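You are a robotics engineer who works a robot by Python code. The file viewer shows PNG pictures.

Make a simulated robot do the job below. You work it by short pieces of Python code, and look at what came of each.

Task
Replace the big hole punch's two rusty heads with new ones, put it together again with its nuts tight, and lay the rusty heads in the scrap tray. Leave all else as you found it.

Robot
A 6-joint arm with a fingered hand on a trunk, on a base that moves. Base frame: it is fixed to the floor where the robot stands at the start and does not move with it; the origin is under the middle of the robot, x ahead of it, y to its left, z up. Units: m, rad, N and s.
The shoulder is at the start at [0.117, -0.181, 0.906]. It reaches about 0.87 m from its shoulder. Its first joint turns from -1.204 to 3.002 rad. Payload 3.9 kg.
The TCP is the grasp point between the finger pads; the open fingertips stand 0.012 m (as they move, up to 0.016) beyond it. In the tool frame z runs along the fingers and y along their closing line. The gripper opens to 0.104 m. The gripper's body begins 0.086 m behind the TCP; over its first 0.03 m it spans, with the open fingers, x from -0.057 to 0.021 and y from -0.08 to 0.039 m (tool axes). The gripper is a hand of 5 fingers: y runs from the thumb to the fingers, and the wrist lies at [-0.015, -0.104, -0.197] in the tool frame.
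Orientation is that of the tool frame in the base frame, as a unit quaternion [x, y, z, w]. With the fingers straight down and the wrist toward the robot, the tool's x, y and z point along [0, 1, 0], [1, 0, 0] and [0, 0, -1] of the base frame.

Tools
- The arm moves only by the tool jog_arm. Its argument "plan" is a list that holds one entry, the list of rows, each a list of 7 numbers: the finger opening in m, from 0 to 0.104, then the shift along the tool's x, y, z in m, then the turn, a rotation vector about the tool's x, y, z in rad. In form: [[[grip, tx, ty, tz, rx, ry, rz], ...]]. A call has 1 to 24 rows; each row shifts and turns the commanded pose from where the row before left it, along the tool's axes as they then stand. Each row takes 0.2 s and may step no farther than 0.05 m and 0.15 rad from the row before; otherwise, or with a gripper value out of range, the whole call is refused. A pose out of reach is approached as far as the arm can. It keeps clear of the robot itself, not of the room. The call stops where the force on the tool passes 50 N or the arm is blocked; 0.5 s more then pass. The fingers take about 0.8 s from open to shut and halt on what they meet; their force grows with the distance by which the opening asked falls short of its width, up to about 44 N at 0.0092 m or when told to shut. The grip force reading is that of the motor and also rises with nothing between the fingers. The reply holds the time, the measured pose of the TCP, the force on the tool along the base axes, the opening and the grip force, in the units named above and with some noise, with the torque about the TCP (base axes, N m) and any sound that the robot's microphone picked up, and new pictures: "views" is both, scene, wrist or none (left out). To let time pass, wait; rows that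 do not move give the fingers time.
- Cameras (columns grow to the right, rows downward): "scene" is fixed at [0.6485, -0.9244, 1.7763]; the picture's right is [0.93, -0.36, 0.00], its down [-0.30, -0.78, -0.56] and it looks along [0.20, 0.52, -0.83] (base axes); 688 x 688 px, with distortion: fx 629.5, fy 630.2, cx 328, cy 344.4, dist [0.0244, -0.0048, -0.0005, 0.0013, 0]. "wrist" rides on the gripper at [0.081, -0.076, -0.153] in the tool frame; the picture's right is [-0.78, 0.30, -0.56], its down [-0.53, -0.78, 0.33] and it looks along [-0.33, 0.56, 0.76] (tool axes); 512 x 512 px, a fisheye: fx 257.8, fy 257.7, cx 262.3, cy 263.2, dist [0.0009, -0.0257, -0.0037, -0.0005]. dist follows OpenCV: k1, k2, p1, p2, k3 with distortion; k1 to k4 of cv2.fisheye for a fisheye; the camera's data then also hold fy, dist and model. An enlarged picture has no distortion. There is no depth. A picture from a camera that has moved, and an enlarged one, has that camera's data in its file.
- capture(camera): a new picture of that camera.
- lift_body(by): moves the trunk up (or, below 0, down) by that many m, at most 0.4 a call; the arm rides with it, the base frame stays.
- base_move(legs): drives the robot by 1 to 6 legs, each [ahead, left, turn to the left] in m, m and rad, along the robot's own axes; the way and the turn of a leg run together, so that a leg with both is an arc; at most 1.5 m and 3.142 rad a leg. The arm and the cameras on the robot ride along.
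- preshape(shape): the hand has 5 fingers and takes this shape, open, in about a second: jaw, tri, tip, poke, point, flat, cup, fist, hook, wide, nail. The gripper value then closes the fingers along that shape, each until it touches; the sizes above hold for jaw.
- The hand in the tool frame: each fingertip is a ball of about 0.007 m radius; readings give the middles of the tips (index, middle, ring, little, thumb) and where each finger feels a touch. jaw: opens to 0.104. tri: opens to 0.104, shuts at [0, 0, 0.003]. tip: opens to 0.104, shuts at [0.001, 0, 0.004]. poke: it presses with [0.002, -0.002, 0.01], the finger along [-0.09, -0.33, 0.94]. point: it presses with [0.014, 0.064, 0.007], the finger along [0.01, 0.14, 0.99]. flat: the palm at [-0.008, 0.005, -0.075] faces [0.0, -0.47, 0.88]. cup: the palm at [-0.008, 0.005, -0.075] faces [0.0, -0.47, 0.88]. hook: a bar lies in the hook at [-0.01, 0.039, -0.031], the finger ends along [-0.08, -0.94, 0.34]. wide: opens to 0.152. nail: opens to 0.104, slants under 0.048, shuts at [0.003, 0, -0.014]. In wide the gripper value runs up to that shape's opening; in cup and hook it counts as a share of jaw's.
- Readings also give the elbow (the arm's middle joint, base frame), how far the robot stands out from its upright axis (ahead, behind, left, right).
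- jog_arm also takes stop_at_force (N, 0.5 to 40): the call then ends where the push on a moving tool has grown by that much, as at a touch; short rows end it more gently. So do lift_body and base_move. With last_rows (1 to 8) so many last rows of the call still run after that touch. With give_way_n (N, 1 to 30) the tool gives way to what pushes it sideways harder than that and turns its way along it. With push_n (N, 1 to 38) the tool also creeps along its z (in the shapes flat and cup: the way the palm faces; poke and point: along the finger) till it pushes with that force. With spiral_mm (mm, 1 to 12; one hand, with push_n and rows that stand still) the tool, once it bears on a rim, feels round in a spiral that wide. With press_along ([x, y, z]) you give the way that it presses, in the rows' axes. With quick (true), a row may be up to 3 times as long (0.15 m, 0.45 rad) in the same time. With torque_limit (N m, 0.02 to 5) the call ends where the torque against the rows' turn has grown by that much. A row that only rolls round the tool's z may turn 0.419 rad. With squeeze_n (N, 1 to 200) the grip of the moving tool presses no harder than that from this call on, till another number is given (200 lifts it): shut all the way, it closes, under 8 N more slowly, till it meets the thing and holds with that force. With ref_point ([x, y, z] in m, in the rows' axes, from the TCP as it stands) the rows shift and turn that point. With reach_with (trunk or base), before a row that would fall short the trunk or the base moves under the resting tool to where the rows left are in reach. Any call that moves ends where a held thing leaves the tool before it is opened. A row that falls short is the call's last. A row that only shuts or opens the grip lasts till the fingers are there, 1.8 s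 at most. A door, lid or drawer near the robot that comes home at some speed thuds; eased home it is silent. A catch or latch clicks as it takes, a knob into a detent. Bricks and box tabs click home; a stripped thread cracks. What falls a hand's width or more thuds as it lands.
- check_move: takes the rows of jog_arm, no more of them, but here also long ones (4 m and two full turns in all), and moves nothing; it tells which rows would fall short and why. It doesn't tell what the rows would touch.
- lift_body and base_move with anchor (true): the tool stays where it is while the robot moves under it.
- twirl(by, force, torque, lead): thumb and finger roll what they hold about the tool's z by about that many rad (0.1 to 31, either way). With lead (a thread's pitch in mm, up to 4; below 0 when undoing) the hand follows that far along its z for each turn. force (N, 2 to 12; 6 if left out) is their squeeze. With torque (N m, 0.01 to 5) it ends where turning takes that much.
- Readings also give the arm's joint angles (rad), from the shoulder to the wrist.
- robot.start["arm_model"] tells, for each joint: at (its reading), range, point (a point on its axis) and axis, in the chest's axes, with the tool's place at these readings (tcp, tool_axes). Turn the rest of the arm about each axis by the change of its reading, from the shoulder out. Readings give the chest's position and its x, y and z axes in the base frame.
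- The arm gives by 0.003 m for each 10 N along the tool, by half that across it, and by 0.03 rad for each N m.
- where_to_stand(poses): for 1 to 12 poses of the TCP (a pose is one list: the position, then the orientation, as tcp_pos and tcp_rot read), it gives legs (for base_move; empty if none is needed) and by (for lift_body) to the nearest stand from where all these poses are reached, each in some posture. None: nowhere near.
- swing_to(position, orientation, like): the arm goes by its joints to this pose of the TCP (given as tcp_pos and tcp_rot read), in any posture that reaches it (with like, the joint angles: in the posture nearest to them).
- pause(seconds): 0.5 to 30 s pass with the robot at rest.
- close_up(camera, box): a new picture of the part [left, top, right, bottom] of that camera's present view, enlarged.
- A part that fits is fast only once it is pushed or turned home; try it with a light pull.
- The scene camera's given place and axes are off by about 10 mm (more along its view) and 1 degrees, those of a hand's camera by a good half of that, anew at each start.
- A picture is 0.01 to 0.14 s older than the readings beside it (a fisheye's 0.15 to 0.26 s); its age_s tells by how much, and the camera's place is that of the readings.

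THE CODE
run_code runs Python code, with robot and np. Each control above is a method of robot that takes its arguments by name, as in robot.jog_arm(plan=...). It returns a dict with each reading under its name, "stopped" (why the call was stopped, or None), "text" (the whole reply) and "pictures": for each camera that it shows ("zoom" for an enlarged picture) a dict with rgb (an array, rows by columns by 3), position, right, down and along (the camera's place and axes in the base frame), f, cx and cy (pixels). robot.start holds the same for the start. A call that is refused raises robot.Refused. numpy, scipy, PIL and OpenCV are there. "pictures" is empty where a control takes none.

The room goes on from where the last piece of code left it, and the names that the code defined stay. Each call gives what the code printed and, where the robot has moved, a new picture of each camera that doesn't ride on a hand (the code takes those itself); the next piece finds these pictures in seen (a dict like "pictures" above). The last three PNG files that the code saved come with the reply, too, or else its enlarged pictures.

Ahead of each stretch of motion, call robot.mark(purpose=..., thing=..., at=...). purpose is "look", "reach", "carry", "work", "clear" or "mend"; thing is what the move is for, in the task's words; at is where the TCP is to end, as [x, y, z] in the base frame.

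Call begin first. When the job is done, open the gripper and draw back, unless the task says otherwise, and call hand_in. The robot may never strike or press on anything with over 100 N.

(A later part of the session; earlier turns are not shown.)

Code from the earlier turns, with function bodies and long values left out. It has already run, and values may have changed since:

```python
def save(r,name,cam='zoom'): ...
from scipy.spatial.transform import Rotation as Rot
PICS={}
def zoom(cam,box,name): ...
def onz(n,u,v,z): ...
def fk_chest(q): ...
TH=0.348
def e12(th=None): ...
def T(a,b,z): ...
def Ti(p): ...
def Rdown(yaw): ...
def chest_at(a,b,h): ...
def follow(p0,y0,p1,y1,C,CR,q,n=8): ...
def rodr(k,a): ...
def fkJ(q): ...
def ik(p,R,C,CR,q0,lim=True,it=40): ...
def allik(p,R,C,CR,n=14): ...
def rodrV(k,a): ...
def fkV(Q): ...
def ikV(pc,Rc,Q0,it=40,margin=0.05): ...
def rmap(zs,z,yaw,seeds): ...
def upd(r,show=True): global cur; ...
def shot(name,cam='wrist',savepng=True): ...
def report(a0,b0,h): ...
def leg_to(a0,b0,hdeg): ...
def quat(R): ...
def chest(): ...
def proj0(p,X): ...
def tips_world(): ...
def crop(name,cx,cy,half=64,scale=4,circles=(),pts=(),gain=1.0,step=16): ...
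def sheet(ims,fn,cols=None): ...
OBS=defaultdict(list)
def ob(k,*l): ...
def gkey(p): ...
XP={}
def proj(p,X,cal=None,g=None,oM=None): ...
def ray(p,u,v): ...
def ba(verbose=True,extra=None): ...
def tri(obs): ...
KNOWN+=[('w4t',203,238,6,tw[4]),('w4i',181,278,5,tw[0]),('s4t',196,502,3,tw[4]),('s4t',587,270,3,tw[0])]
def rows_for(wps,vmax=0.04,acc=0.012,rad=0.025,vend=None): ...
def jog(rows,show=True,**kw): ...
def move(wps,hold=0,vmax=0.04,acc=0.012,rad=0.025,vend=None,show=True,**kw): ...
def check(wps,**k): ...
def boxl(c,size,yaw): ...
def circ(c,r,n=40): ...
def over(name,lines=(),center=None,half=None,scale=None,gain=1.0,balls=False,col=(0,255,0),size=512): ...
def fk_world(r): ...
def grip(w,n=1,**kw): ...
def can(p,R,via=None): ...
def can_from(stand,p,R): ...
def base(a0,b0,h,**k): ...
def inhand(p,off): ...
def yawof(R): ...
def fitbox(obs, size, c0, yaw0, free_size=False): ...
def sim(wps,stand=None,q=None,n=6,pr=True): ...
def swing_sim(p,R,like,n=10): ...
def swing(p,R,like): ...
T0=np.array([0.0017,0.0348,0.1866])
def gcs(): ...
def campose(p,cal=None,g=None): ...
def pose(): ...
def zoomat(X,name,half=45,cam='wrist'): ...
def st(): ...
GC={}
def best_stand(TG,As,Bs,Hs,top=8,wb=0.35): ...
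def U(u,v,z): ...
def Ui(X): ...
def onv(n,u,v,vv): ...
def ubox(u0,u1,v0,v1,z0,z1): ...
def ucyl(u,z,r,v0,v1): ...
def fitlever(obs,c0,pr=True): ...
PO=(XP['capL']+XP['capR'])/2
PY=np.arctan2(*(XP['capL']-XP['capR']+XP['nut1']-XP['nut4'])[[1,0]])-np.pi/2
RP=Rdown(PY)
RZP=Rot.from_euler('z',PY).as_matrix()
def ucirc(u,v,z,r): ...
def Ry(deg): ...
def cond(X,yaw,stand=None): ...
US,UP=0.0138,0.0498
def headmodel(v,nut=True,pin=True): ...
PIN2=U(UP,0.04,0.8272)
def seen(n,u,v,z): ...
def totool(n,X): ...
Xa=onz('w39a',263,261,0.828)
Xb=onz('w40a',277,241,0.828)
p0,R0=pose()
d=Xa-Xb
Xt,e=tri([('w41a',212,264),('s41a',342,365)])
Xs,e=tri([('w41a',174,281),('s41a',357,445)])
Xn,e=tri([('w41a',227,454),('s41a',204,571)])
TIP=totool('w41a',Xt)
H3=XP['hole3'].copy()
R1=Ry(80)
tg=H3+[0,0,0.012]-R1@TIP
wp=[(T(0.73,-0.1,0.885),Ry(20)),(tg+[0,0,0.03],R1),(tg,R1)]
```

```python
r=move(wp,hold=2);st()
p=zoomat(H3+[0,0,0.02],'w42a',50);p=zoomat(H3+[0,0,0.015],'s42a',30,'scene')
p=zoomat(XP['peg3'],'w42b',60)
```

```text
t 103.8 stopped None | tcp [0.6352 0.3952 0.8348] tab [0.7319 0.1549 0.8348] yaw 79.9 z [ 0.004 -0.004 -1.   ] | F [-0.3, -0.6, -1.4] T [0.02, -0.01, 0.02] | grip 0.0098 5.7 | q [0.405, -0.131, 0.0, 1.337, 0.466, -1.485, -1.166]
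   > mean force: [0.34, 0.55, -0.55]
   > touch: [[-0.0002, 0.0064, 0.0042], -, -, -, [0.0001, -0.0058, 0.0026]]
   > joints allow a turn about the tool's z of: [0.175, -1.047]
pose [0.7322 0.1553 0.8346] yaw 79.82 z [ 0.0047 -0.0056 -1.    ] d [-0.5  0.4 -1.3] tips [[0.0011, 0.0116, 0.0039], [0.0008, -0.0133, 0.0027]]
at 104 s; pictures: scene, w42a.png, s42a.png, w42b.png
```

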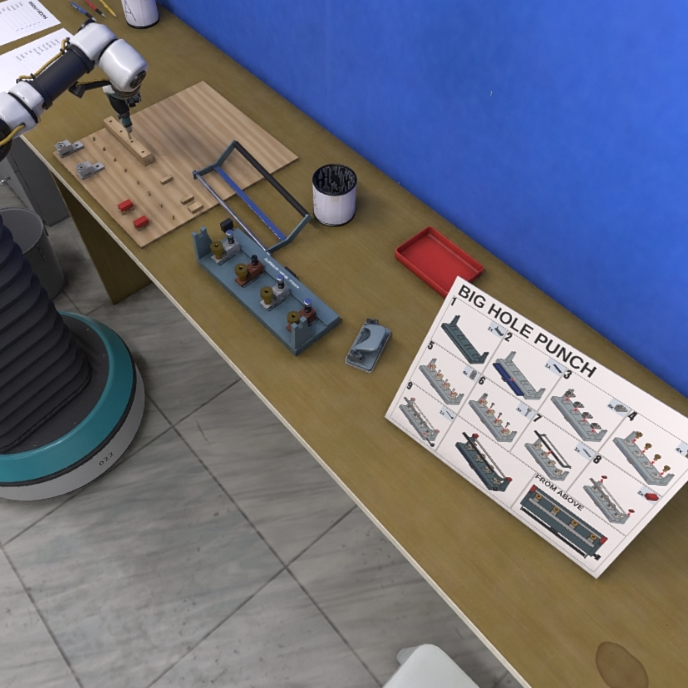

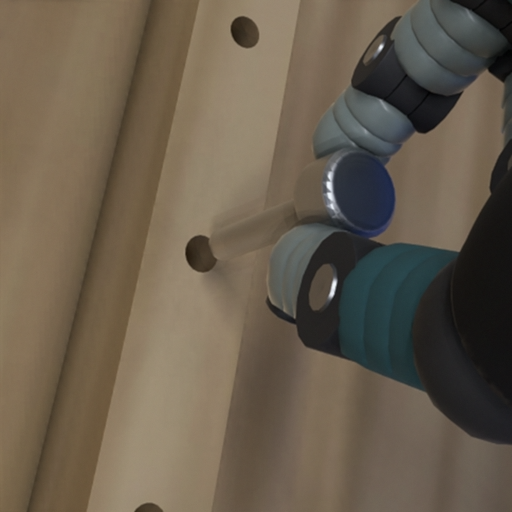

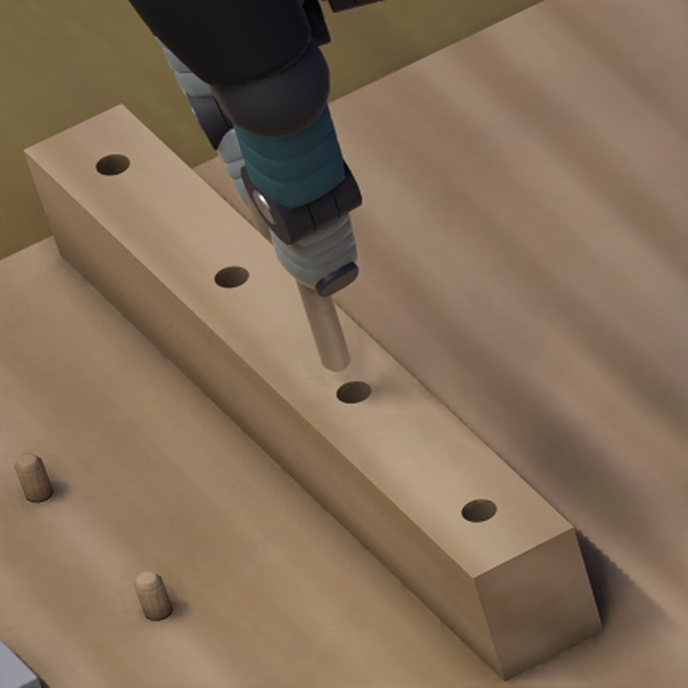

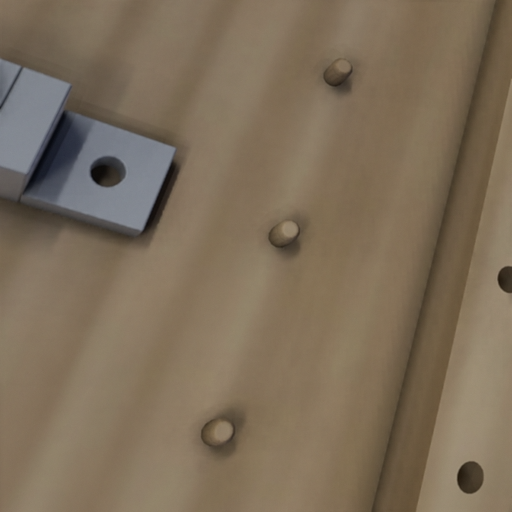

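```python
ob('hole3',('w42a',201.5,253.5,1),('s42a',353.5,392,1),('w42b',509,280,1.5));ob('hole4',('s42a',479,510,1),('w42b',470,477.5,1));ob('hole2',('w42a',245,31.5,1),('s42a',232,276.5,1))
ob('peg3',('s42a',148,579,1.5),('w42b',290,230,1.5));ob('peg2',('s42a',29,460,1.5),('w42b',344,67,1.5));ob('peg4',('w42b',222,430,1.5))
ba(verbose=['hole3','hole4','peg3','peg4'])
Xh,e=tri([('w42a',201.5,253.5),('s42a',353.5,392)]);print(Ti(Xh),e)
Xt,e=tri([('w42a',223,245),('s42a',336.5,361)]);print(Ti(Xt),e,totool('w42a',Xt))
L=circ(Xh,0.0035)+circ(Xt,0.003)
sheet([over('w42a',L,center=(230,245),half=56,scale=6,gain=1.5),over('s42a',L,center=(340,360),half=56,scale=6,gain=1.1)],'a.png',2)
```

```text
wrist [ 0.006   0.0042  0.0068 -0.0048  0.0013 -0.0128] [0.001  0.0011 0.0012 0.0005 0.0006 0.0008]
scene [-0.0105 -0.0068 -0.0029 -0.0029  0.0004  0.0016] [0.0028 0.0026 0.0019 0.0027 0.003  0.0037] cost 110.75474099092855 301
[('w0b', 'board_nr', [-1.7, 3.5]), ('w2a', 'nut1', [-3.0, -1.4]), ('w2a', 'capL', [2.7, -2.3]), ('w2a', 'handleL', [-1.7, 7.2]), ('s0a', 'nut3', [-0.5, 4.0]), ('s0a', 'nut4', [-1.9, 2.7]), ('w5a', 'nut1', [-1.7, 3.0]), ('s5a', 'nut2', [-6.8, 3.5]), ('w6a', 'nut1', [-1.4, 4.0]), ('w6a', 'upl', [3.0, -1.3]), ('w24b', 'nut1', [-1.0, -3.2]), ('w24b', 'barLn', [2.6, 2.7]), ('w30b', 'pin1', [-0.5, 4.1]), ('w30b', 't1a', [-0.5, -2.5]), ('w24a', 't2b', [-2.5, 1.7]), ('s36h4', 'nut4', [1.3, -6.9]), ('w9a', 'fLf', [-0.7, 4.0]), ('w21a', 'fRf', [-1.4, 3.1]), ('s33b', 'pin3', [-0.6, -3.0]), ('w4t', 'known', [-0.8, -16.3]), ('w4i', 'known', [0.1, 6.9]), ('s4t', 'known', [-2.1, -6.5]), ('s4t', 'known', [2.5, 2.1])]
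peg4 [0.6775 0.1055 0.7666] [0.7 0.8 1.7]
peg3 [0.6773 0.1541 0.7671] [0.6 0.9 1.5]
hole4 [0.7324 0.1055 0.7855] [0.7 0.7 1.3]
hole3 [0.732  0.1543 0.7857] [0.7 0.9 1.5]
[0.732  0.1543 0.7857] [0.0001, 0.0001]
[0.7309 0.1541 0.7947] [0.0006, 0.0006] [ 0.0013 -0.0012  0.0398]
at 104 s; pictures: a.png
```

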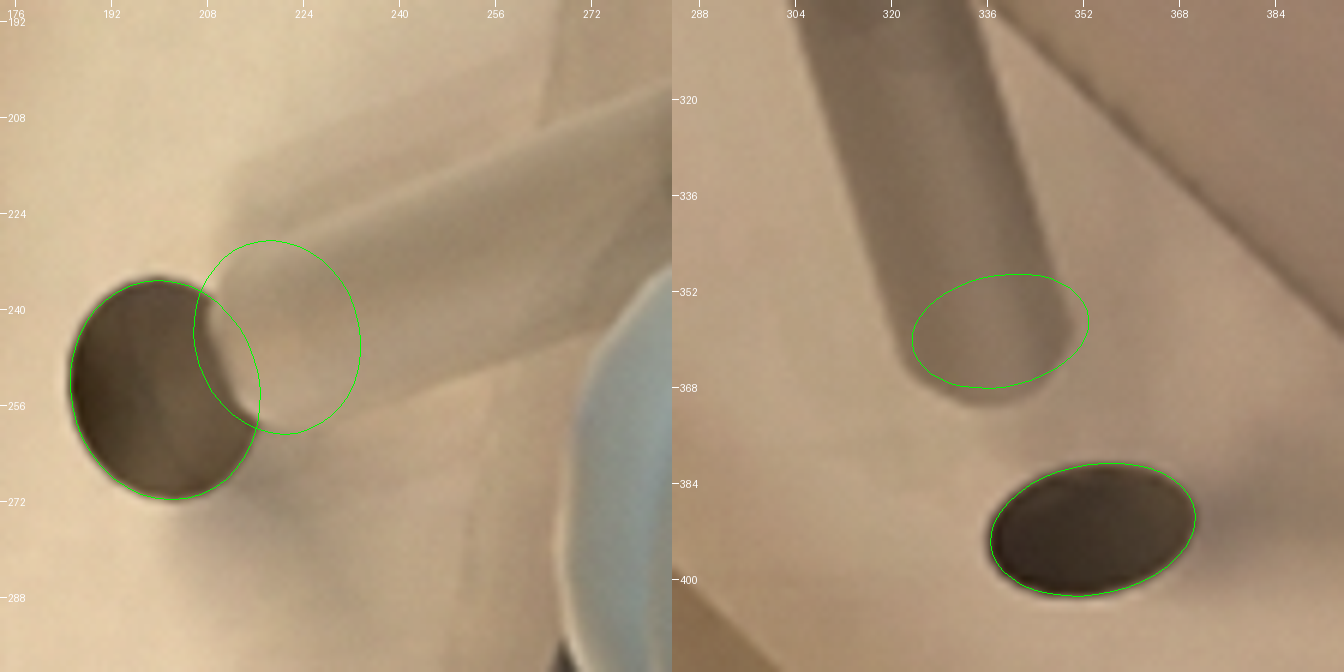

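```python
def height(n,top,bot,zb):
    B=onz(n,*bot,zb);o,d=ray(n,*top);t=((B-o)[:2]@d[:2])/(d[:2]@d[:2]);P=o+t*d;return P[2]-zb,np.linalg.norm((P-B)[:2])
print(height('s42a',(474,577),(507,680),0.7585),height('s42a',(573,527),(603,629),0.7585),height('s42a',(25,151),(61,254),0.7585))
print('board',height('s22a',(343,629),(353,656),0.7505),'rest',height('s11a',(481,613),(488,637),0.7585),'peg',height('s42a',(148,579),(157,610),0.7585))
for z in (0.7857,0.7875,0.789): print(z,Ti(onz('w42a',201.5,253.5,z)),Ti(onz('s42a',353.5,392,z)),Ti(onz('w42a',245,31.5,z)),Ti(onz('w42b',470,477.5,z)),Ti(onz('s42a',479,510,z)),Ti(onz('s42a',232,276.5,z)))
```

```text
(np.float64(0.026764205495523052), np.float64(0.0001439160397218244)) (np.float64(0.026405735180067835), np.float64(5.12812630318336e-05)) (np.float64(0.026395655700414133), np.float64(0.00013832153366173295))
board (np.float64(0.0074924288371081005), np.float64(1.9274138311286544e-06)) rest (np.float64(0.006389226627476541), np.float64(0.0003042795958628755)) peg (np.float64(0.00797012646940809), np.float64(0.0004165576748601855))
0.7857 [0.732  0.1543 0.7857] [0.7319 0.1543 0.7857] [0.7317 0.2032 0.7857] [0.7321 0.1055 0.7857] [0.7324 0.1054 0.7857] [0.7316 0.2032 0.7857]
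0.7875 [0.7311 0.1537 0.7875] [0.7311 0.152  0.7875] [0.7308 0.2022 0.7875] [0.7312 0.1054 0.7875] [0.7316 0.1032 0.7875] [0.7308 0.2009 0.7875]
0.789 [0.7304 0.1532 0.789 ] [0.7304 0.1501 0.789 ] [0.7301 0.2013 0.789 ] [0.7305 0.1052 0.789 ] [0.7309 0.1014 0.789 ] [0.7301 0.1989 0.789 ]
at 104 s; pictures: none, as the robot has not moved
```

```python
p0,R0=pose();d=T(0.0014,0.0002,0)
r=move([(p0+d+[0,0,-0.005],R1),(p0+d+[0,0,-0.016],R1)],vmax=0.003,acc=0.003,vend=0.002,rad=0.002,stop_at_force=2.0);st()
p=zoomat(H3+[0,0,0.012],'w43a',45);p=zoomat(H3+[0,0,0.012],'s43a',25,'scene')
```

```text
t 105.3 stopped None | tcp [0.6384 0.3965 0.8183] tab [0.7353 0.155  0.8183] yaw 80.3 z [-0.006 -0.001 -1.   ] | F [-0.2, 0.2, 0.1] T [0.01, 0.01, 0.01] | grip 0.0098 5.9 | q [0.422, -0.12, 0.0, 1.264, 0.489, -1.442, -1.19]
   > touch: [[0.0008, 0.0073, 0.0043], -, -, -, [0.0006, -0.0076, 0.0027]]
   > joints allow a turn about the tool's z of: [0.175, -0.873]
pose [0.7357 0.1559 0.8188] yaw 80.10 z [-0.0039  0.0022 -1.    ] d [-1.7  1.8 -0.5] tips [[0.0011, 0.0116, 0.0039], [0.0008, -0.0133, 0.0027]]
at 105 s; pictures: scene, w43a.png, s43a.png
```

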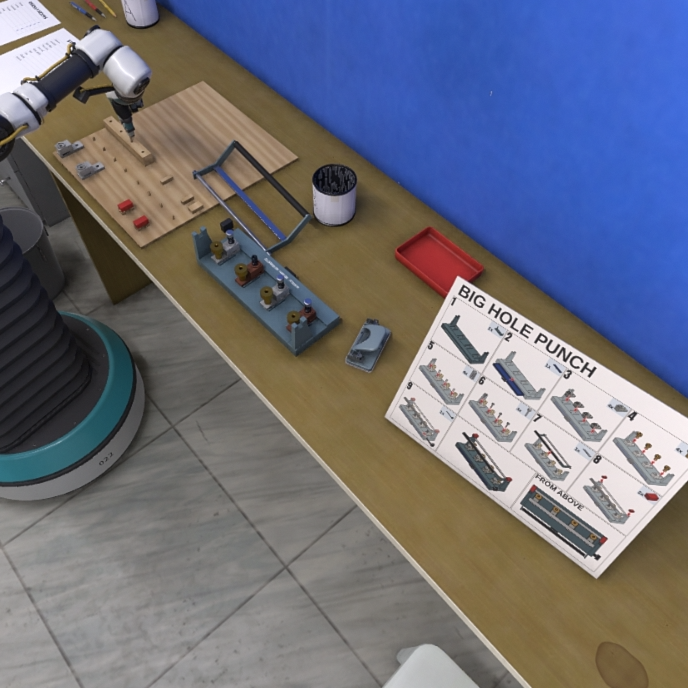

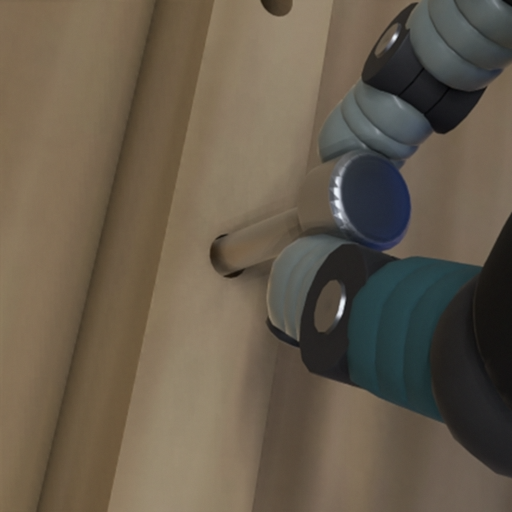

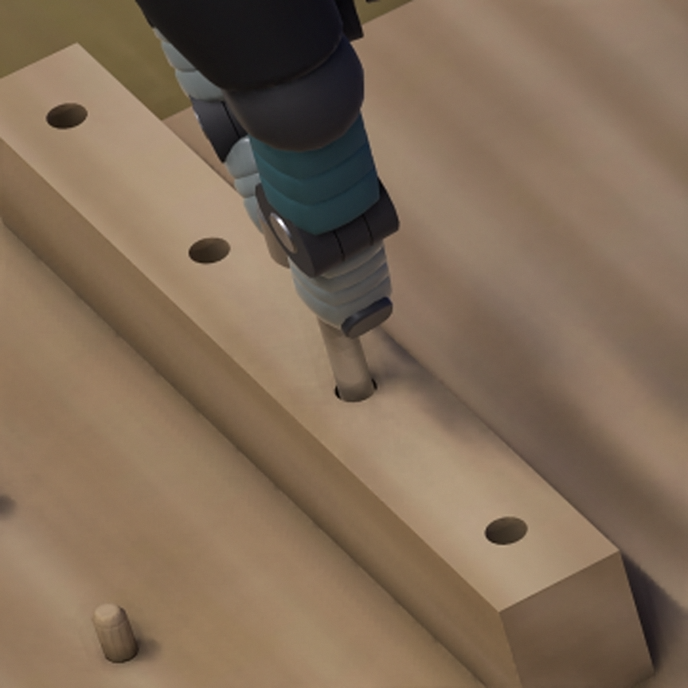

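```python
Xh=onz('w43a',226.5,255,0.785);Xp=onz('w43a',373,199,PICS['w43a']['P'][2]+0.0016);d=Xh-Xp;d[2]=0;print(Ti(Xh),Ti(Xp),Ti(d))
p0,R0=pose()
r=move([(p0+d*0.9+[0,0,-0.007],R0),(p0+d*0.9+[0,0,-0.026],R0)],vmax=0.004,acc=0.003,vend=0.002,rad=0.002,stop_at_force=2.0);st()
p=zoomat(H3+[0,0,0.01],'w44a',45);p=zoomat(H3+[0,0,0.01],'s44a',25,'scene')
```

```text
[0.7329 0.1542 0.785 ] [0.7365 0.157  0.8204] [-0.0036 -0.0028  0.    ]
t 107.4 stopped stopped in row 8: the force on the tool changed by as much as was asked; the commanded pose now lies on the row's line, as far along as the tool got | tcp [0.6357 0.3941 0.7995] tab [0.732  0.1537 0.7995] yaw 80.3 z [-0.006 -0.001 -1.   ] | F [1.1, 1.4, 0.6] T [0.0, 0.03, 0.0] | grip 0.0102 6.3 | q [0.421, -0.112, 0.0, 1.204, 0.501, -1.389, -1.223]
   > touch: [[0.0018, 0.0072, 0.0039], -, -, -, [0.0007, -0.0069, 0.0034]]
   > joints allow a turn about the tool's z of: [0.349, -0.698]
   > stopped in row 8: the force on the tool changed by as much as was asked; the commanded pose now lies on the row's line, as far along as the tool got
pose [0.7322 0.1543 0.7996] yaw 80.07 z [-0.005   0.0027 -1.    ] d [-0.7  1.2 -0.8] tips [[0.0011, 0.0116, 0.0039], [-0.0004, -0.0121, 0.0031]]
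at 107 s; pictures: scene, w44a.png, s44a.png
```

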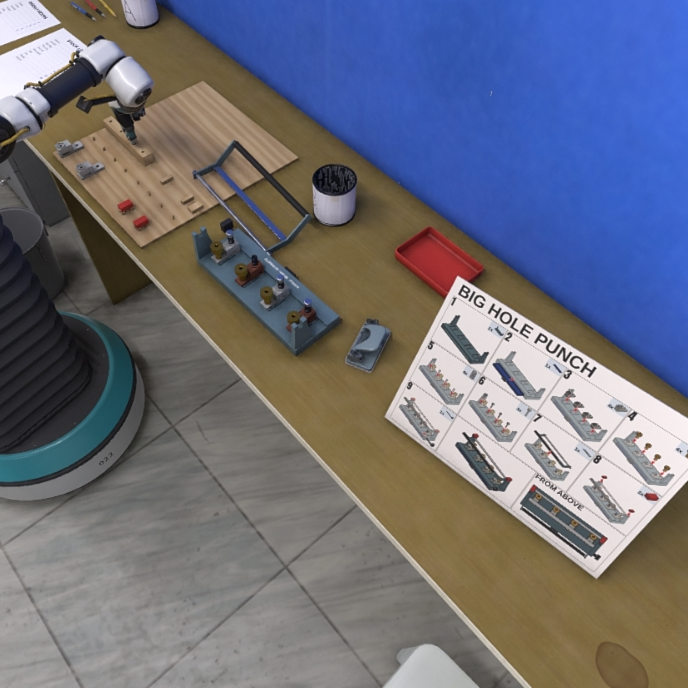

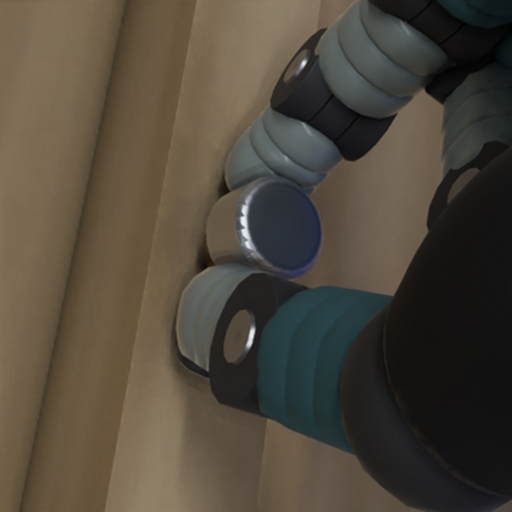

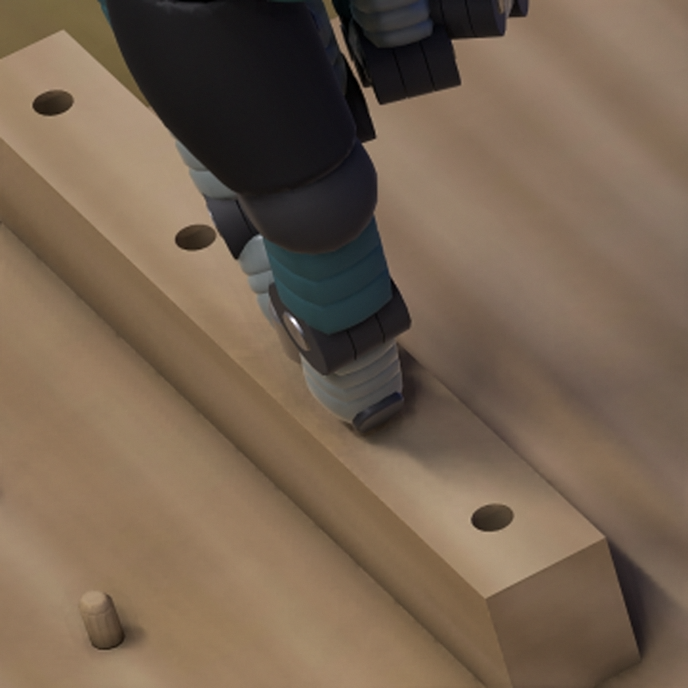

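```python
RACK3=pose()
robot.mark(purpose='clear',thing="the first rusty head's pin",at=[float(x) for x in RACK3[0]+[0,0,0.04]])
r=grip(0.028)
p=zoomat(H3+[0,0,0.01],'w45a',45);p=zoomat(XP['peg4'],'w45b',50)
SP2=U(UP-0.0005,0.04,0.8187);RS=Ry(-53)
robot.mark(purpose='reach',thing="the first rusty head's spring",at=[float(x) for x in SP2])
p0,R0=pose()
wp=[(p0+[0,0,0.05],R0),(T(0.725,-0.1,0.875),Ry(15)),(SP2+T(0,0.03,0.052),Ry(-50)),(SP2+[0,0,0.018],RS,0.026)]
sim(wp)
r=move(wp,hold=2,vend=0.006);st()
p=zoomat(SP2,'w46a',45)
over('w46a',headmodel(0.04,pin=False)+ucirc(UP-0.0005,0.04,0.8205,0.006),balls=True,scale=1,gain=1.4).save('a.png')
```

```text
t 108.9 stopped None | tcp [0.6351 0.3931 0.799 ] tab [0.7311 0.153  0.799 ] yaw 80.3 z [-0.006 -0.001 -1.   ] | F [-0.9, -0.3, -0.5] T [-0.01, -0.01, 0.0] | grip 0.03 0.0 | q [0.417, -0.113, 0.0, 1.21, 0.501, -1.391, -1.223]
   > mean force: [0.27, 0.32, 0.46]
   > joints allow a turn about the tool's z of: [0.349, -0.698]
[0.731 0.154 0.849] [ 0.41 -0.12  1.37  0.48 -1.53 -1.14] minsv 0.094 body 0.04
[ 0.725 -0.1    0.875] [ 0.01  0.38  1.82  0.39 -1.16  0.01] minsv 0.089 body 0.08
[ 0.722 -0.322  0.871] [ 0.02  0.64  1.51  0.07 -1.22  1.12] minsv 0.089 body 0.43
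[ 0.722 -0.352  0.837] [ 0.06  0.62  1.32  0.05 -1.09  1.14] minsv 0.090 body 0.65
t 114.0 stopped None | tcp [ 0.8016 -0.0851  0.8366] tab [ 0.7245 -0.3534  0.8366] yaw -52.9 z [ 0.002  0.005 -1.   ] | F [-0.2, -1.2, 0.3] T [0.0, -0.02, 0.01] | grip 0.024 0.1 | q [0.047, 0.627, 0.0, 1.344, 0.045, -1.1, 1.147]
   > mean force: [0.32, -0.07, 0.29]
   > joints allow a turn about the tool's z of: [1.396, -1.745]
pose [ 0.7238 -0.353   0.8368] yaw -52.87 z [ 0.0043  0.0033 -1.    ] d [-0.6 -1.8  1.2] tips [[0.0003, 0.0204, 0.0037], [-0.0014, -0.0207, 0.0034]]
at 114 s; pictures: scene, w45b.png, w46a.png, a.png
```

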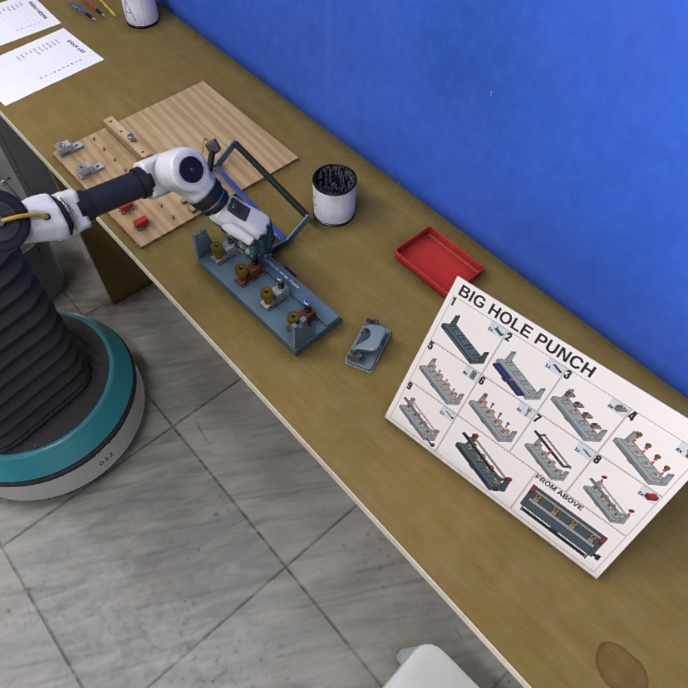

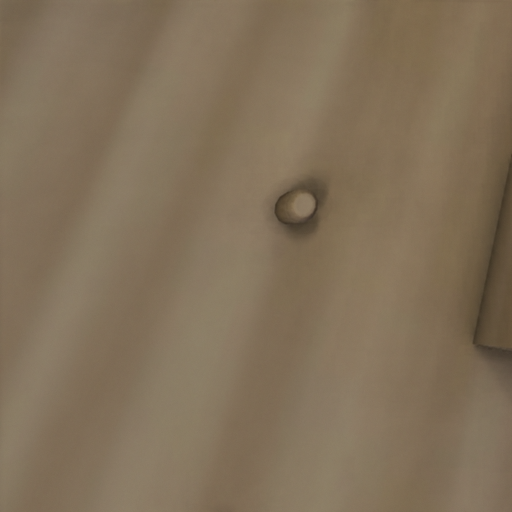

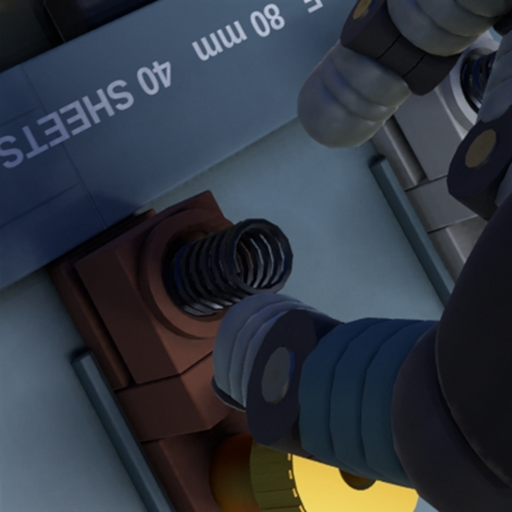

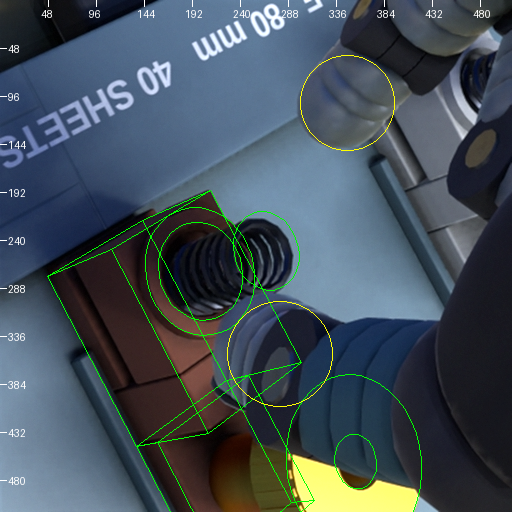

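```python
PC=np.array([0,0.0015,0])
X=onz('w46a',260,257,0.8205);print(Ui(X))
tg=np.r_[X[:2],0.8187]-RS@PC
r=move([(tg,RS,0.026)],vmax=0.008,acc=0.006,vend=0.003);st()
p=zoomat(SP2,'w47a',45)
r=grip(0.0,squeeze_n=4);st()
p=zoomat(SP2,'w48a',45);p=zoomat(SP2,'s48a',30,'scene')
```

```text
[0.049  0.0416 0.8205]
t 115.1 stopped None | tcp [ 0.7959 -0.0812  0.8197] tab [ 0.7205 -0.3477  0.8197] yaw -52.8 z [ 0.001 -0.002 -1.   ] | F [0.6, -0.7, 1.3] T [0.02, 0.0, -0.01] | grip 0.024 0.1 | q [0.056, 0.592, 0.0, 1.295, 0.002, -1.063, 1.147]
   > joints allow a turn about the tool's z of: [1.222, -1.745]
pose [ 0.7202 -0.3483  0.8194] yaw -52.65 z [-0.003  -0.0028 -1.    ] d [-0.9 -0.6 -1.4] tips [[0.0003, 0.0204, 0.0037], [-0.0014, -0.0207, 0.0034]]
t 116.3 stopped None | tcp [ 0.7959 -0.0827  0.8208] tab [ 0.72   -0.3492  0.8208] yaw -52.8 z [ 0.001 -0.002 -1.   ] | F [1.5, -0.1, 1.6] T [0.01, -0.06, -0.03] | grip 0.0046 4.1 | q [0.056, 0.592, 0.0, 1.293, 0.002, -1.061, 1.148]
   > mean force: [0.32, -0.29, 0.18]
   > touch: [[-0.0014, 0.0056, 0.0062], -, -, -, [-0.0008, -0.0077, 0.0021]]
   > joints allow a turn about the tool's z of: [1.222, -1.745]
pose [ 0.72   -0.3494  0.82  ] yaw -52.64 z [-0.0019 -0.0031 -1.    ] d [ 0.7 -0.4 -1.9] tips [[0.0009, 0.01, 0.0053], [0.0001, -0.013, 0.0026]]
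at 116 s; pictures: scene, w47a.png, w48a.png, s48a.png
```

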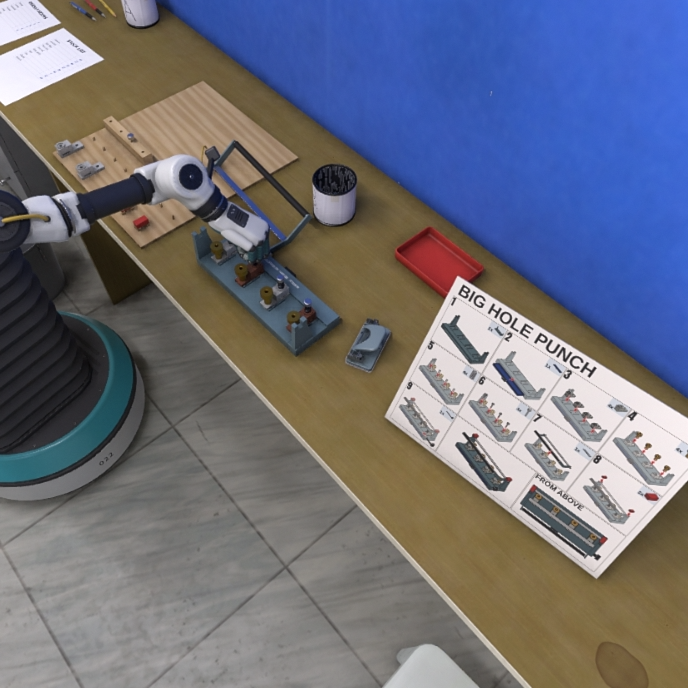

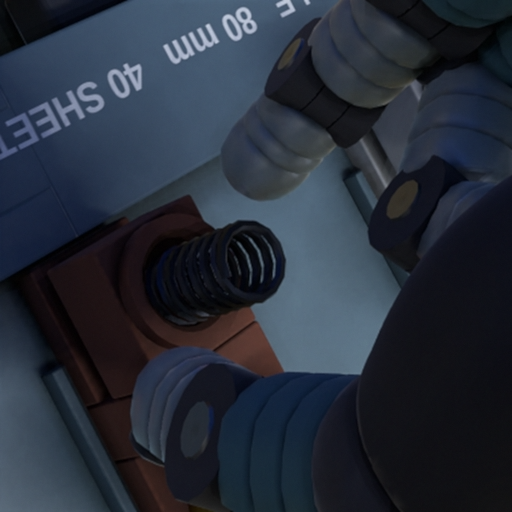

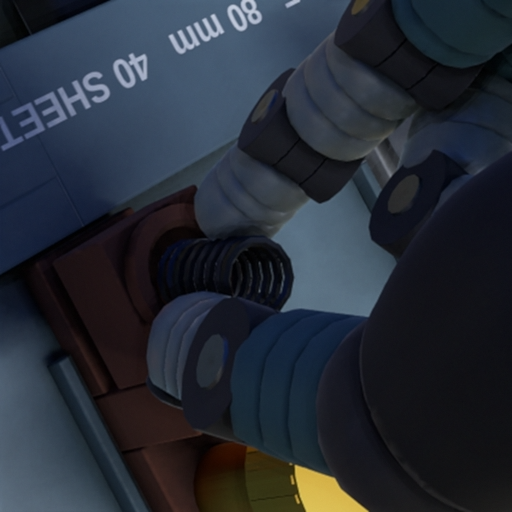

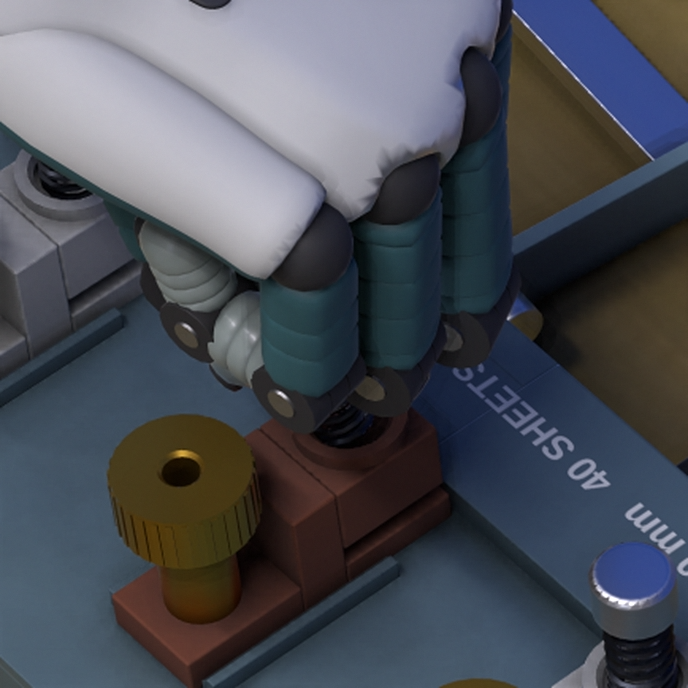

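```python
p0,R0=pose()
robot.mark(purpose='carry',thing="the first rusty head's spring",at=[float(x) for x in XP['peg4']+[0,0,0.013]])
r=move([(p0+[0,0,0.042],)],vmax=0.014,acc=0.004,vend=0.008);st()
p=zoomat(pose()[0]+[0,0,-0.008],'w49a',40);p=zoomat(pose()[0]+[0,0,-0.012],'s49a',25,'scene')
```

```text
t 117.4 stopped stopped in row 4: the held thing left the tool; the commanded pose is now the measured one | tcp [ 0.7961 -0.0811  0.8293] tab [ 0.7207 -0.3477  0.8293] yaw -52.8 z [ 0.  0. -1.] | F [-0.6, 0.0, 1.1] T [0.02, 0.03, -0.01] | grip 0.0 1.9 | q [0.044, 0.607, 0.0, 1.339, 0.019, -1.094, 1.15]
   > joints allow a turn about the tool's z of: [1.396, -1.745]
   > stopped in row 4: the held thing left the tool; the commanded pose is now the measured one
pose [ 0.7199 -0.3475  0.8292] yaw -52.76 z [-0.0027 -0.0019 -1.    ] d [-0.5 -2.1  0.4] tips [[0.0014, 0.0046, 0.0035], [0.0, -0.0078, 0.0028]]
at 117 s; pictures: scene, w49a.png, s49a.png
```

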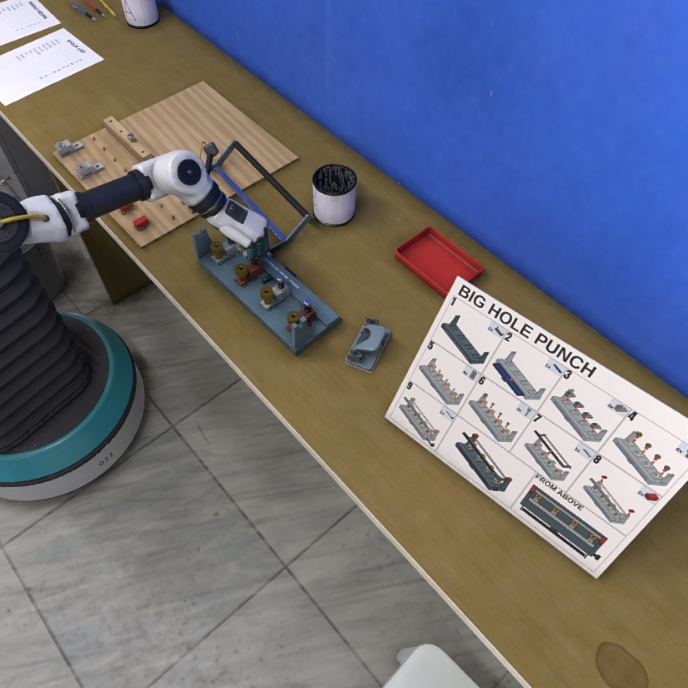

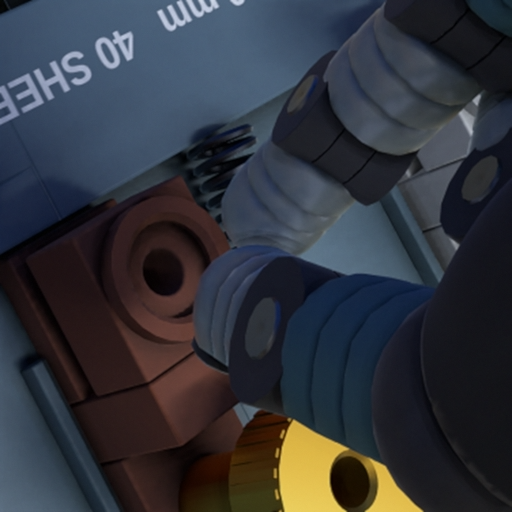

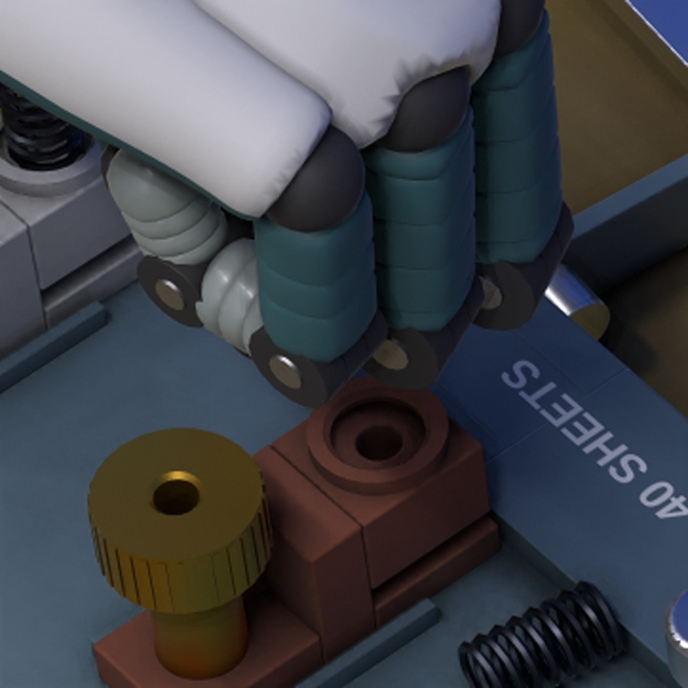

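```python
p=zoomat(U(0.045,0.0,0.78),'s50a',26,'scene')
A=onz('s49a',478,672,0.7795);B=onz('s49a',607,610,0.7795);print(Ui(A),Ui(B),np.linalg.norm(A-B))
print('bore',tri([('w49a',163,272),('s49a',378,441)]),Ui(tri([('w49a',163,272),('s49a',378,441)])[0]),'ring',Ui(tri([('w49a',169,268),('s49a',378,428)])[0]))
over('s50a',ubox(0.0615,0.095,-0.1,0.1,0.7735,0.78)+headmodel(0.04,pin=False)+headmodel(-0.04)+[np.array([A,B])],scale=1).save('a.png')
```

```text
[0.0402 0.0091 0.7795] [0.0617 0.0052 0.7795] 0.021877907893337434
bore (array([ 0.7981, -0.083 ,  0.796 ]), [0.0002, 0.0002]) [0.0495 0.0417 0.796 ] ring [0.0499 0.042  0.7983]
at 117 s; pictures: s50a.png, a.png
```

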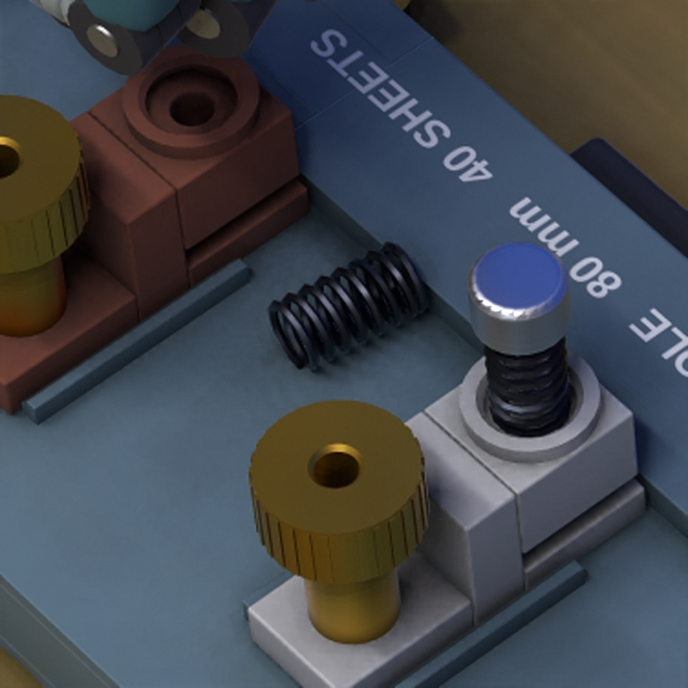

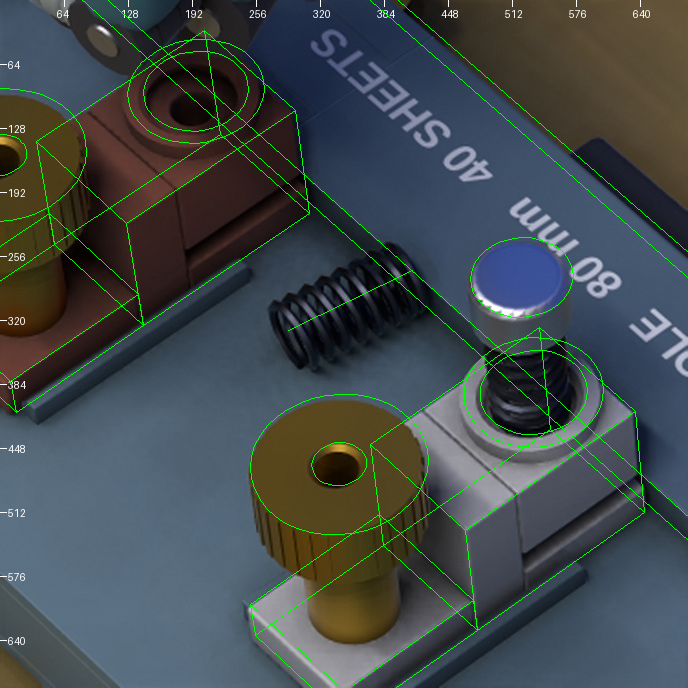

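```python
NUT2=U(US,0.04,0.8125);RN=Ry(-43)
robot.mark(purpose='reach',thing="the first rusty head's nut",at=[float(x) for x in NUT2])
p0,R0=pose()
r=move([(p0+[0,0,0.004],R0,0.02),(NUT2+[0,0,0.02]-RN@PC,RN,0.040)],vmax=0.012,acc=0.006,hold=3);st()
p=zoomat(NUT2,'w51a',45);p=zoomat(NUT2,'s51a',26,'scene')
sheet([over('w51a',headmodel(0.04,pin=False),balls=True,scale=1,gain=1.3),over('s51a',headmodel(0.04,pin=False),balls=True,half=256,scale=1)],'a.png',2)
```

```text
t 119.4 stopped None | tcp [ 0.7632 -0.0984  0.8341] tab [ 0.6839 -0.3528  0.8341] yaw -43.2 z [ 0.003 -0.001 -1.   ] | F [-0.8, 0.4, -0.6] T [0.02, 0.01, -0.04] | grip 0.0383 0.1 | q [-0.169, 0.735, 0.0, 1.501, 0.15, -0.988, 1.122]
   > mean force: [-0.33, -0.02, 0.19]
   > joints allow a turn about the tool's z of: [1.745, -1.92]
pose [ 0.6841 -0.353   0.8335] yaw -43.18 z [ 0.0007 -0.0006 -1.    ] d [ 0.6  0.1 -1.7] tips [[0.0001, 0.0276, 0.0037], [-0.0001, -0.0276, 0.0032]]
at 119 s; pictures: scene, w51a.png, s51a.png, a.png
```

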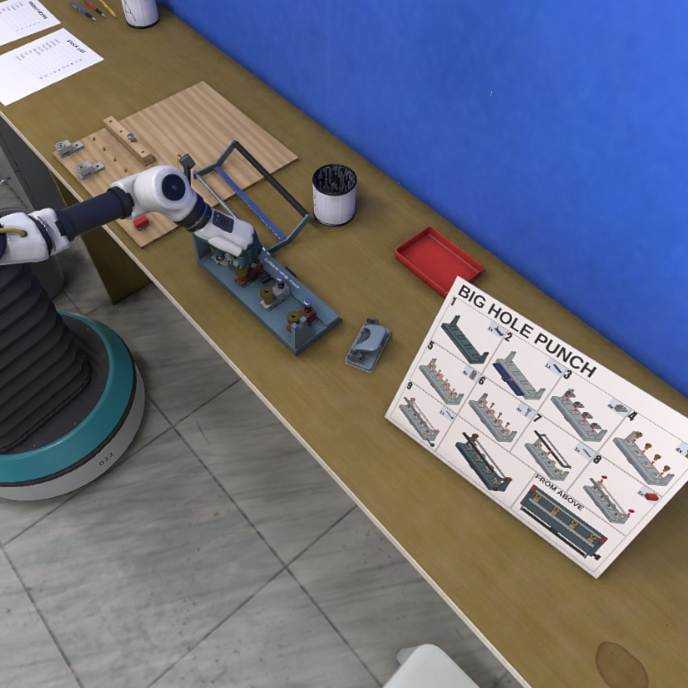

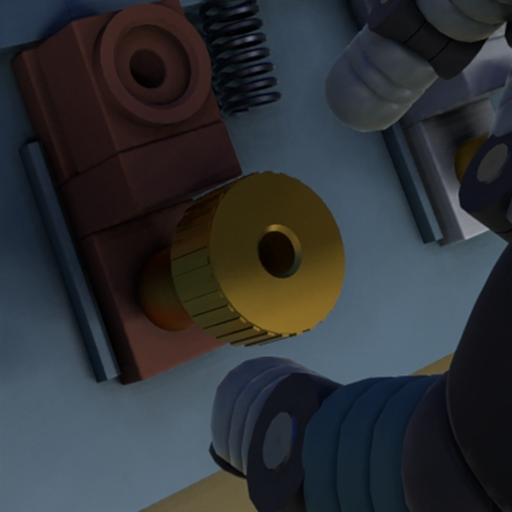

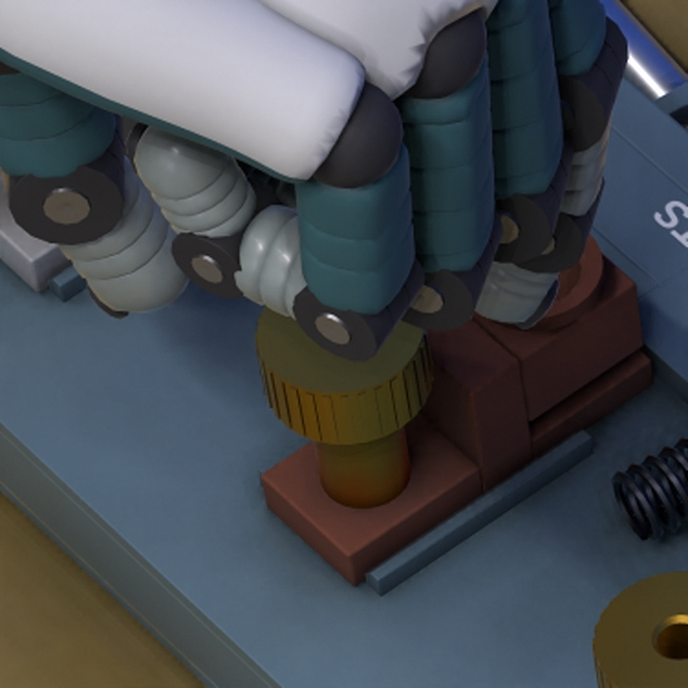

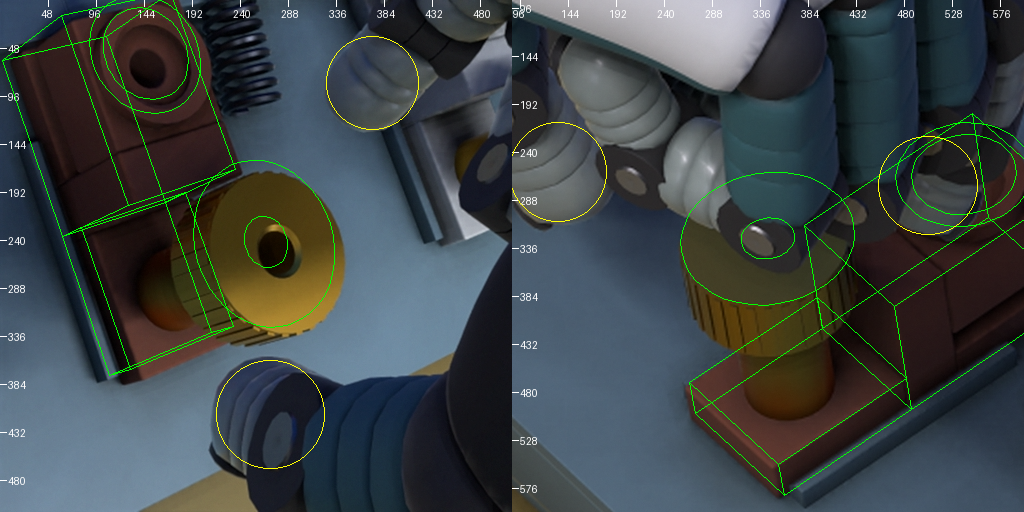

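```python
for n,uv in [('s36h2',(248,329)),('s38a',(192,490)),('s41a',(204,571)),('s49a',(177,493)),('s48a',(182,468))]: print(n,Ui(onz(n,*uv,0.815)))
OBS['nut2']=[o for o in OBS['nut2'] if o[0] in('s36h2','w41a','s41a','w24a','w24b','w2a')]
OBS['nut4']=[o for o in OBS['nut4'] if o[0] in('s36h4','w2a','w3b','w24a')]
OBS['nut3']=[o for o in OBS['nut3'] if o[0] not in('s0a','w15b')]
OBS['nut1']=[o for o in OBS['nut1'] if o[0] not in('w5a','w6a','s5a','s0a','w2a')]
OBS['handleL']=[o for o in OBS['handleL'] if o[0]!='w2a']
ob('nut1',('s35b',85,465),('s33a',236,497));ob('nut3',('s50a',335,465,2))
ob('nut2',('w51a',279,251,1.5),('w49a',354,482,2),('w40a',299,503,3),('s49a',177,493,2))
ob('bore2',('w51a',147,68),('w49a',163,272),('s49a',378,441,2),('s50a',192,109,2))
ob('ring2',('w51a',155,63,2),('w49a',169,268,2),('s49a',378,428,2),('s50a',191,96,2))
ob('rail2f',('w51a',38,142),('w49a',41,361),('w48a',66,355),('w47a',57,364),('w46a',87,349),('w40a',30,358),('w39a',28,369),('w38a',57,348),('w41a',41,342))
ob('blk2',('w51a',178,-2,4),('w49a',179,177,2),('w48a',194,185,2),('w47a',190,195,2),('w46a',208,190,2),('w40a',186,207,2),('w39a',184,217,2),('w38a',198,205,2),('w41a',152,230,2),('s36h2',546,287,2))
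ob('t2a',('w51a',138,380,2),('s51a',263,478,2));ob('t2b',('s51a',353,554,2))
ob('peg4',('w45b',303,205,2));ob('hole3',('w43a',226.5,255,2));ob('pin3',('w41a',472,162,2),('s50a',519,279,2))
KNOWN=[k for k in KNOWN]
def addtips(n,i=None,t=None,s=4):
    p=PICS[n]
    if i: KNOWN.append((n,i[0],i[1],s,p['tips'][0]))
    if t: KNOWN.append((n,t[0],t[1],s,p['tips'][4]))
addtips('w51a',(373,84),(266,412));addtips('w38a',(339,108),(250,374));addtips('w6a',(332,98),(240,372));addtips('w18a',(360,95),(264,383));addtips('w14a',(292,92),(184,410));addtips('w39a',(290,128),(198,407))
ba(verbose=['x'])
def reframe():
    global PO,PY,RP,RZP
    PO=(XP['capL']+XP['capR']+XP['fLn']+XP['fLf']+XP['fRn']+XP['fRf'])/6;PO[2]=0
    PY=np.arctan2(*(XP['capL']-XP['capR']+XP['nut1']-XP['nut4'])[[1,0]])-np.pi/2;RP=Rdown(PY);RZP=Rot.from_euler('z',PY).as_matrix();print(np.degrees(PY-TH),Ti(PO))
reframe()
for k in ['pin1','pin2','pin3','nut1','nut2','nut3','nut4','bore2','ring2','fLn','fLf','fRn','fRf','t2a','t2b','blk2']: print(k,Ui(XP[k]))
def gcs(last=30):
    out=[]
    for g in GC:
        nm=[n for n,p in PICS.items() if p.get('cam')=='wrist' and gkey(p)==g]
        if nm and 'tcp' in PICS[nm[0]]:
            p=PICS[nm[0]];M=p['_M'];d=M.T@(p['tcp']-(p['position']+M@T0))*1000;e=M.T@GC[g][3:]*1000;out.append(np.r_[e,d])
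            print(nm[0],'est',e.round(1),'d',d.round(1))
    o=np.array(out);print([np.polyfit(o[:,3+i],o[:,i],1).round(2) for i in range(3)],o.std(0))
gcs()
```

```text
s36h2 [0.0131 0.0398 0.815 ]
s38a [0.0133 0.0401 0.815 ]
s41a [0.0132 0.0398 0.815 ]
s49a [0.0133 0.0397 0.815 ]
s48a [0.0134 0.0397 0.815 ]
wrist [ 0.0056  0.0044  0.007  -0.0046  0.0012 -0.0134] [0.001  0.001  0.0009 0.0003 0.0003 0.0006]
scene [-0.0095 -0.0068 -0.0026 -0.0035  0.0012  0.0028] [0.0027 0.0021 0.0017 0.0024 0.0029 0.0034] cost 122.07498454066634 365
[('w0b', 'board_nr', [-1.7, 3.4]), ('w24b', 'barLn', [3.3, 2.3]), ('w30b', 'pin1', [-0.4, 3.7]), ('w30b', 't1a', [-0.6, -2.8]), ('w24a', 'nut4', [-1.0, 2.5]), ('w41a', 'rail2f', [-0.3, 3.3]), ('w49a', 'blk2', [2.8, -1.5]), ('w40a', 'blk2', [-3.3, -0.1]), ('w6a', 'upl', [2.8, -1.0]), ('w9a', 'fLf', [-1.1, 4.2]), ('w21a', 'fRf', [-1.5, 3.2]), ('s33b', 'pin3', [-0.7, -3.6]), ('w39a', 'blk2', [-3.0, 0.2]), ('w4t', 'known', [-1.7, -17.7]), ('w4i', 'known', [-1.6, 7.6]), ('s4t', 'known', [-1.1, -5.8]), ('s4t', 'known', [3.8, 2.7]), ('w38a', 'known', [0.5, -6.1]), ('w38a', 'known', [3.5, 4.2]), ('w6a', 'known', [-2.5, -3.0]), ('w6a', 'known', [3.4, 3.7]), ('w18a', 'known', [-7.1, 2.5]), ('w14a', 'known', [-4.2, 3.7]), ('w14a', 'known', [7.8, 1.4]), ('w39a', 'known', [3.1, 0.9])]
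2.0363441469403827 [ 0.6727 -0.3943  0.    ]
pin1 [0.0505 0.121  0.8274]
pin2 [0.05   0.0404 0.8285]
pin3 [ 0.0498 -0.0397  0.8289]
nut1 [0.0146 0.1204 0.8155]
nut2 [0.014  0.0403 0.8159]
nut3 [ 0.014  -0.0396  0.8163]
nut4 [ 0.0143 -0.1197  0.8165]
bore2 [0.0497 0.0407 0.7987]
ring2 [0.0499 0.0409 0.8013]
fLn [-0.0107  0.1525  0.8441]
fLf [0.0105 0.1532 0.8431]
fRn [-0.0109 -0.1535  0.8455]
fRf [ 0.0104 -0.1532  0.8455]
t2a [0.0021 0.0515 0.7807]
t2b [0.003  0.0302 0.7809]
blk2 [0.0604 0.0294 0.7981]
Traceback (most recent call last):
  File "code91", line 37, in <module>
    gcs()
    ~~~^^
  File "code91", line 34, in gcs
    p=PICS[nm[0]];M=p['_M'];d=M.T@(p['tcp']-(p['position']+M@T0))*1000;e=M.T@GC[g][3:]*1000;out.append(np.r_[e,d])
                    ~^^^^^^
KeyError: '_M'
at 119 s; pictures: none, as the robot has not moved
```

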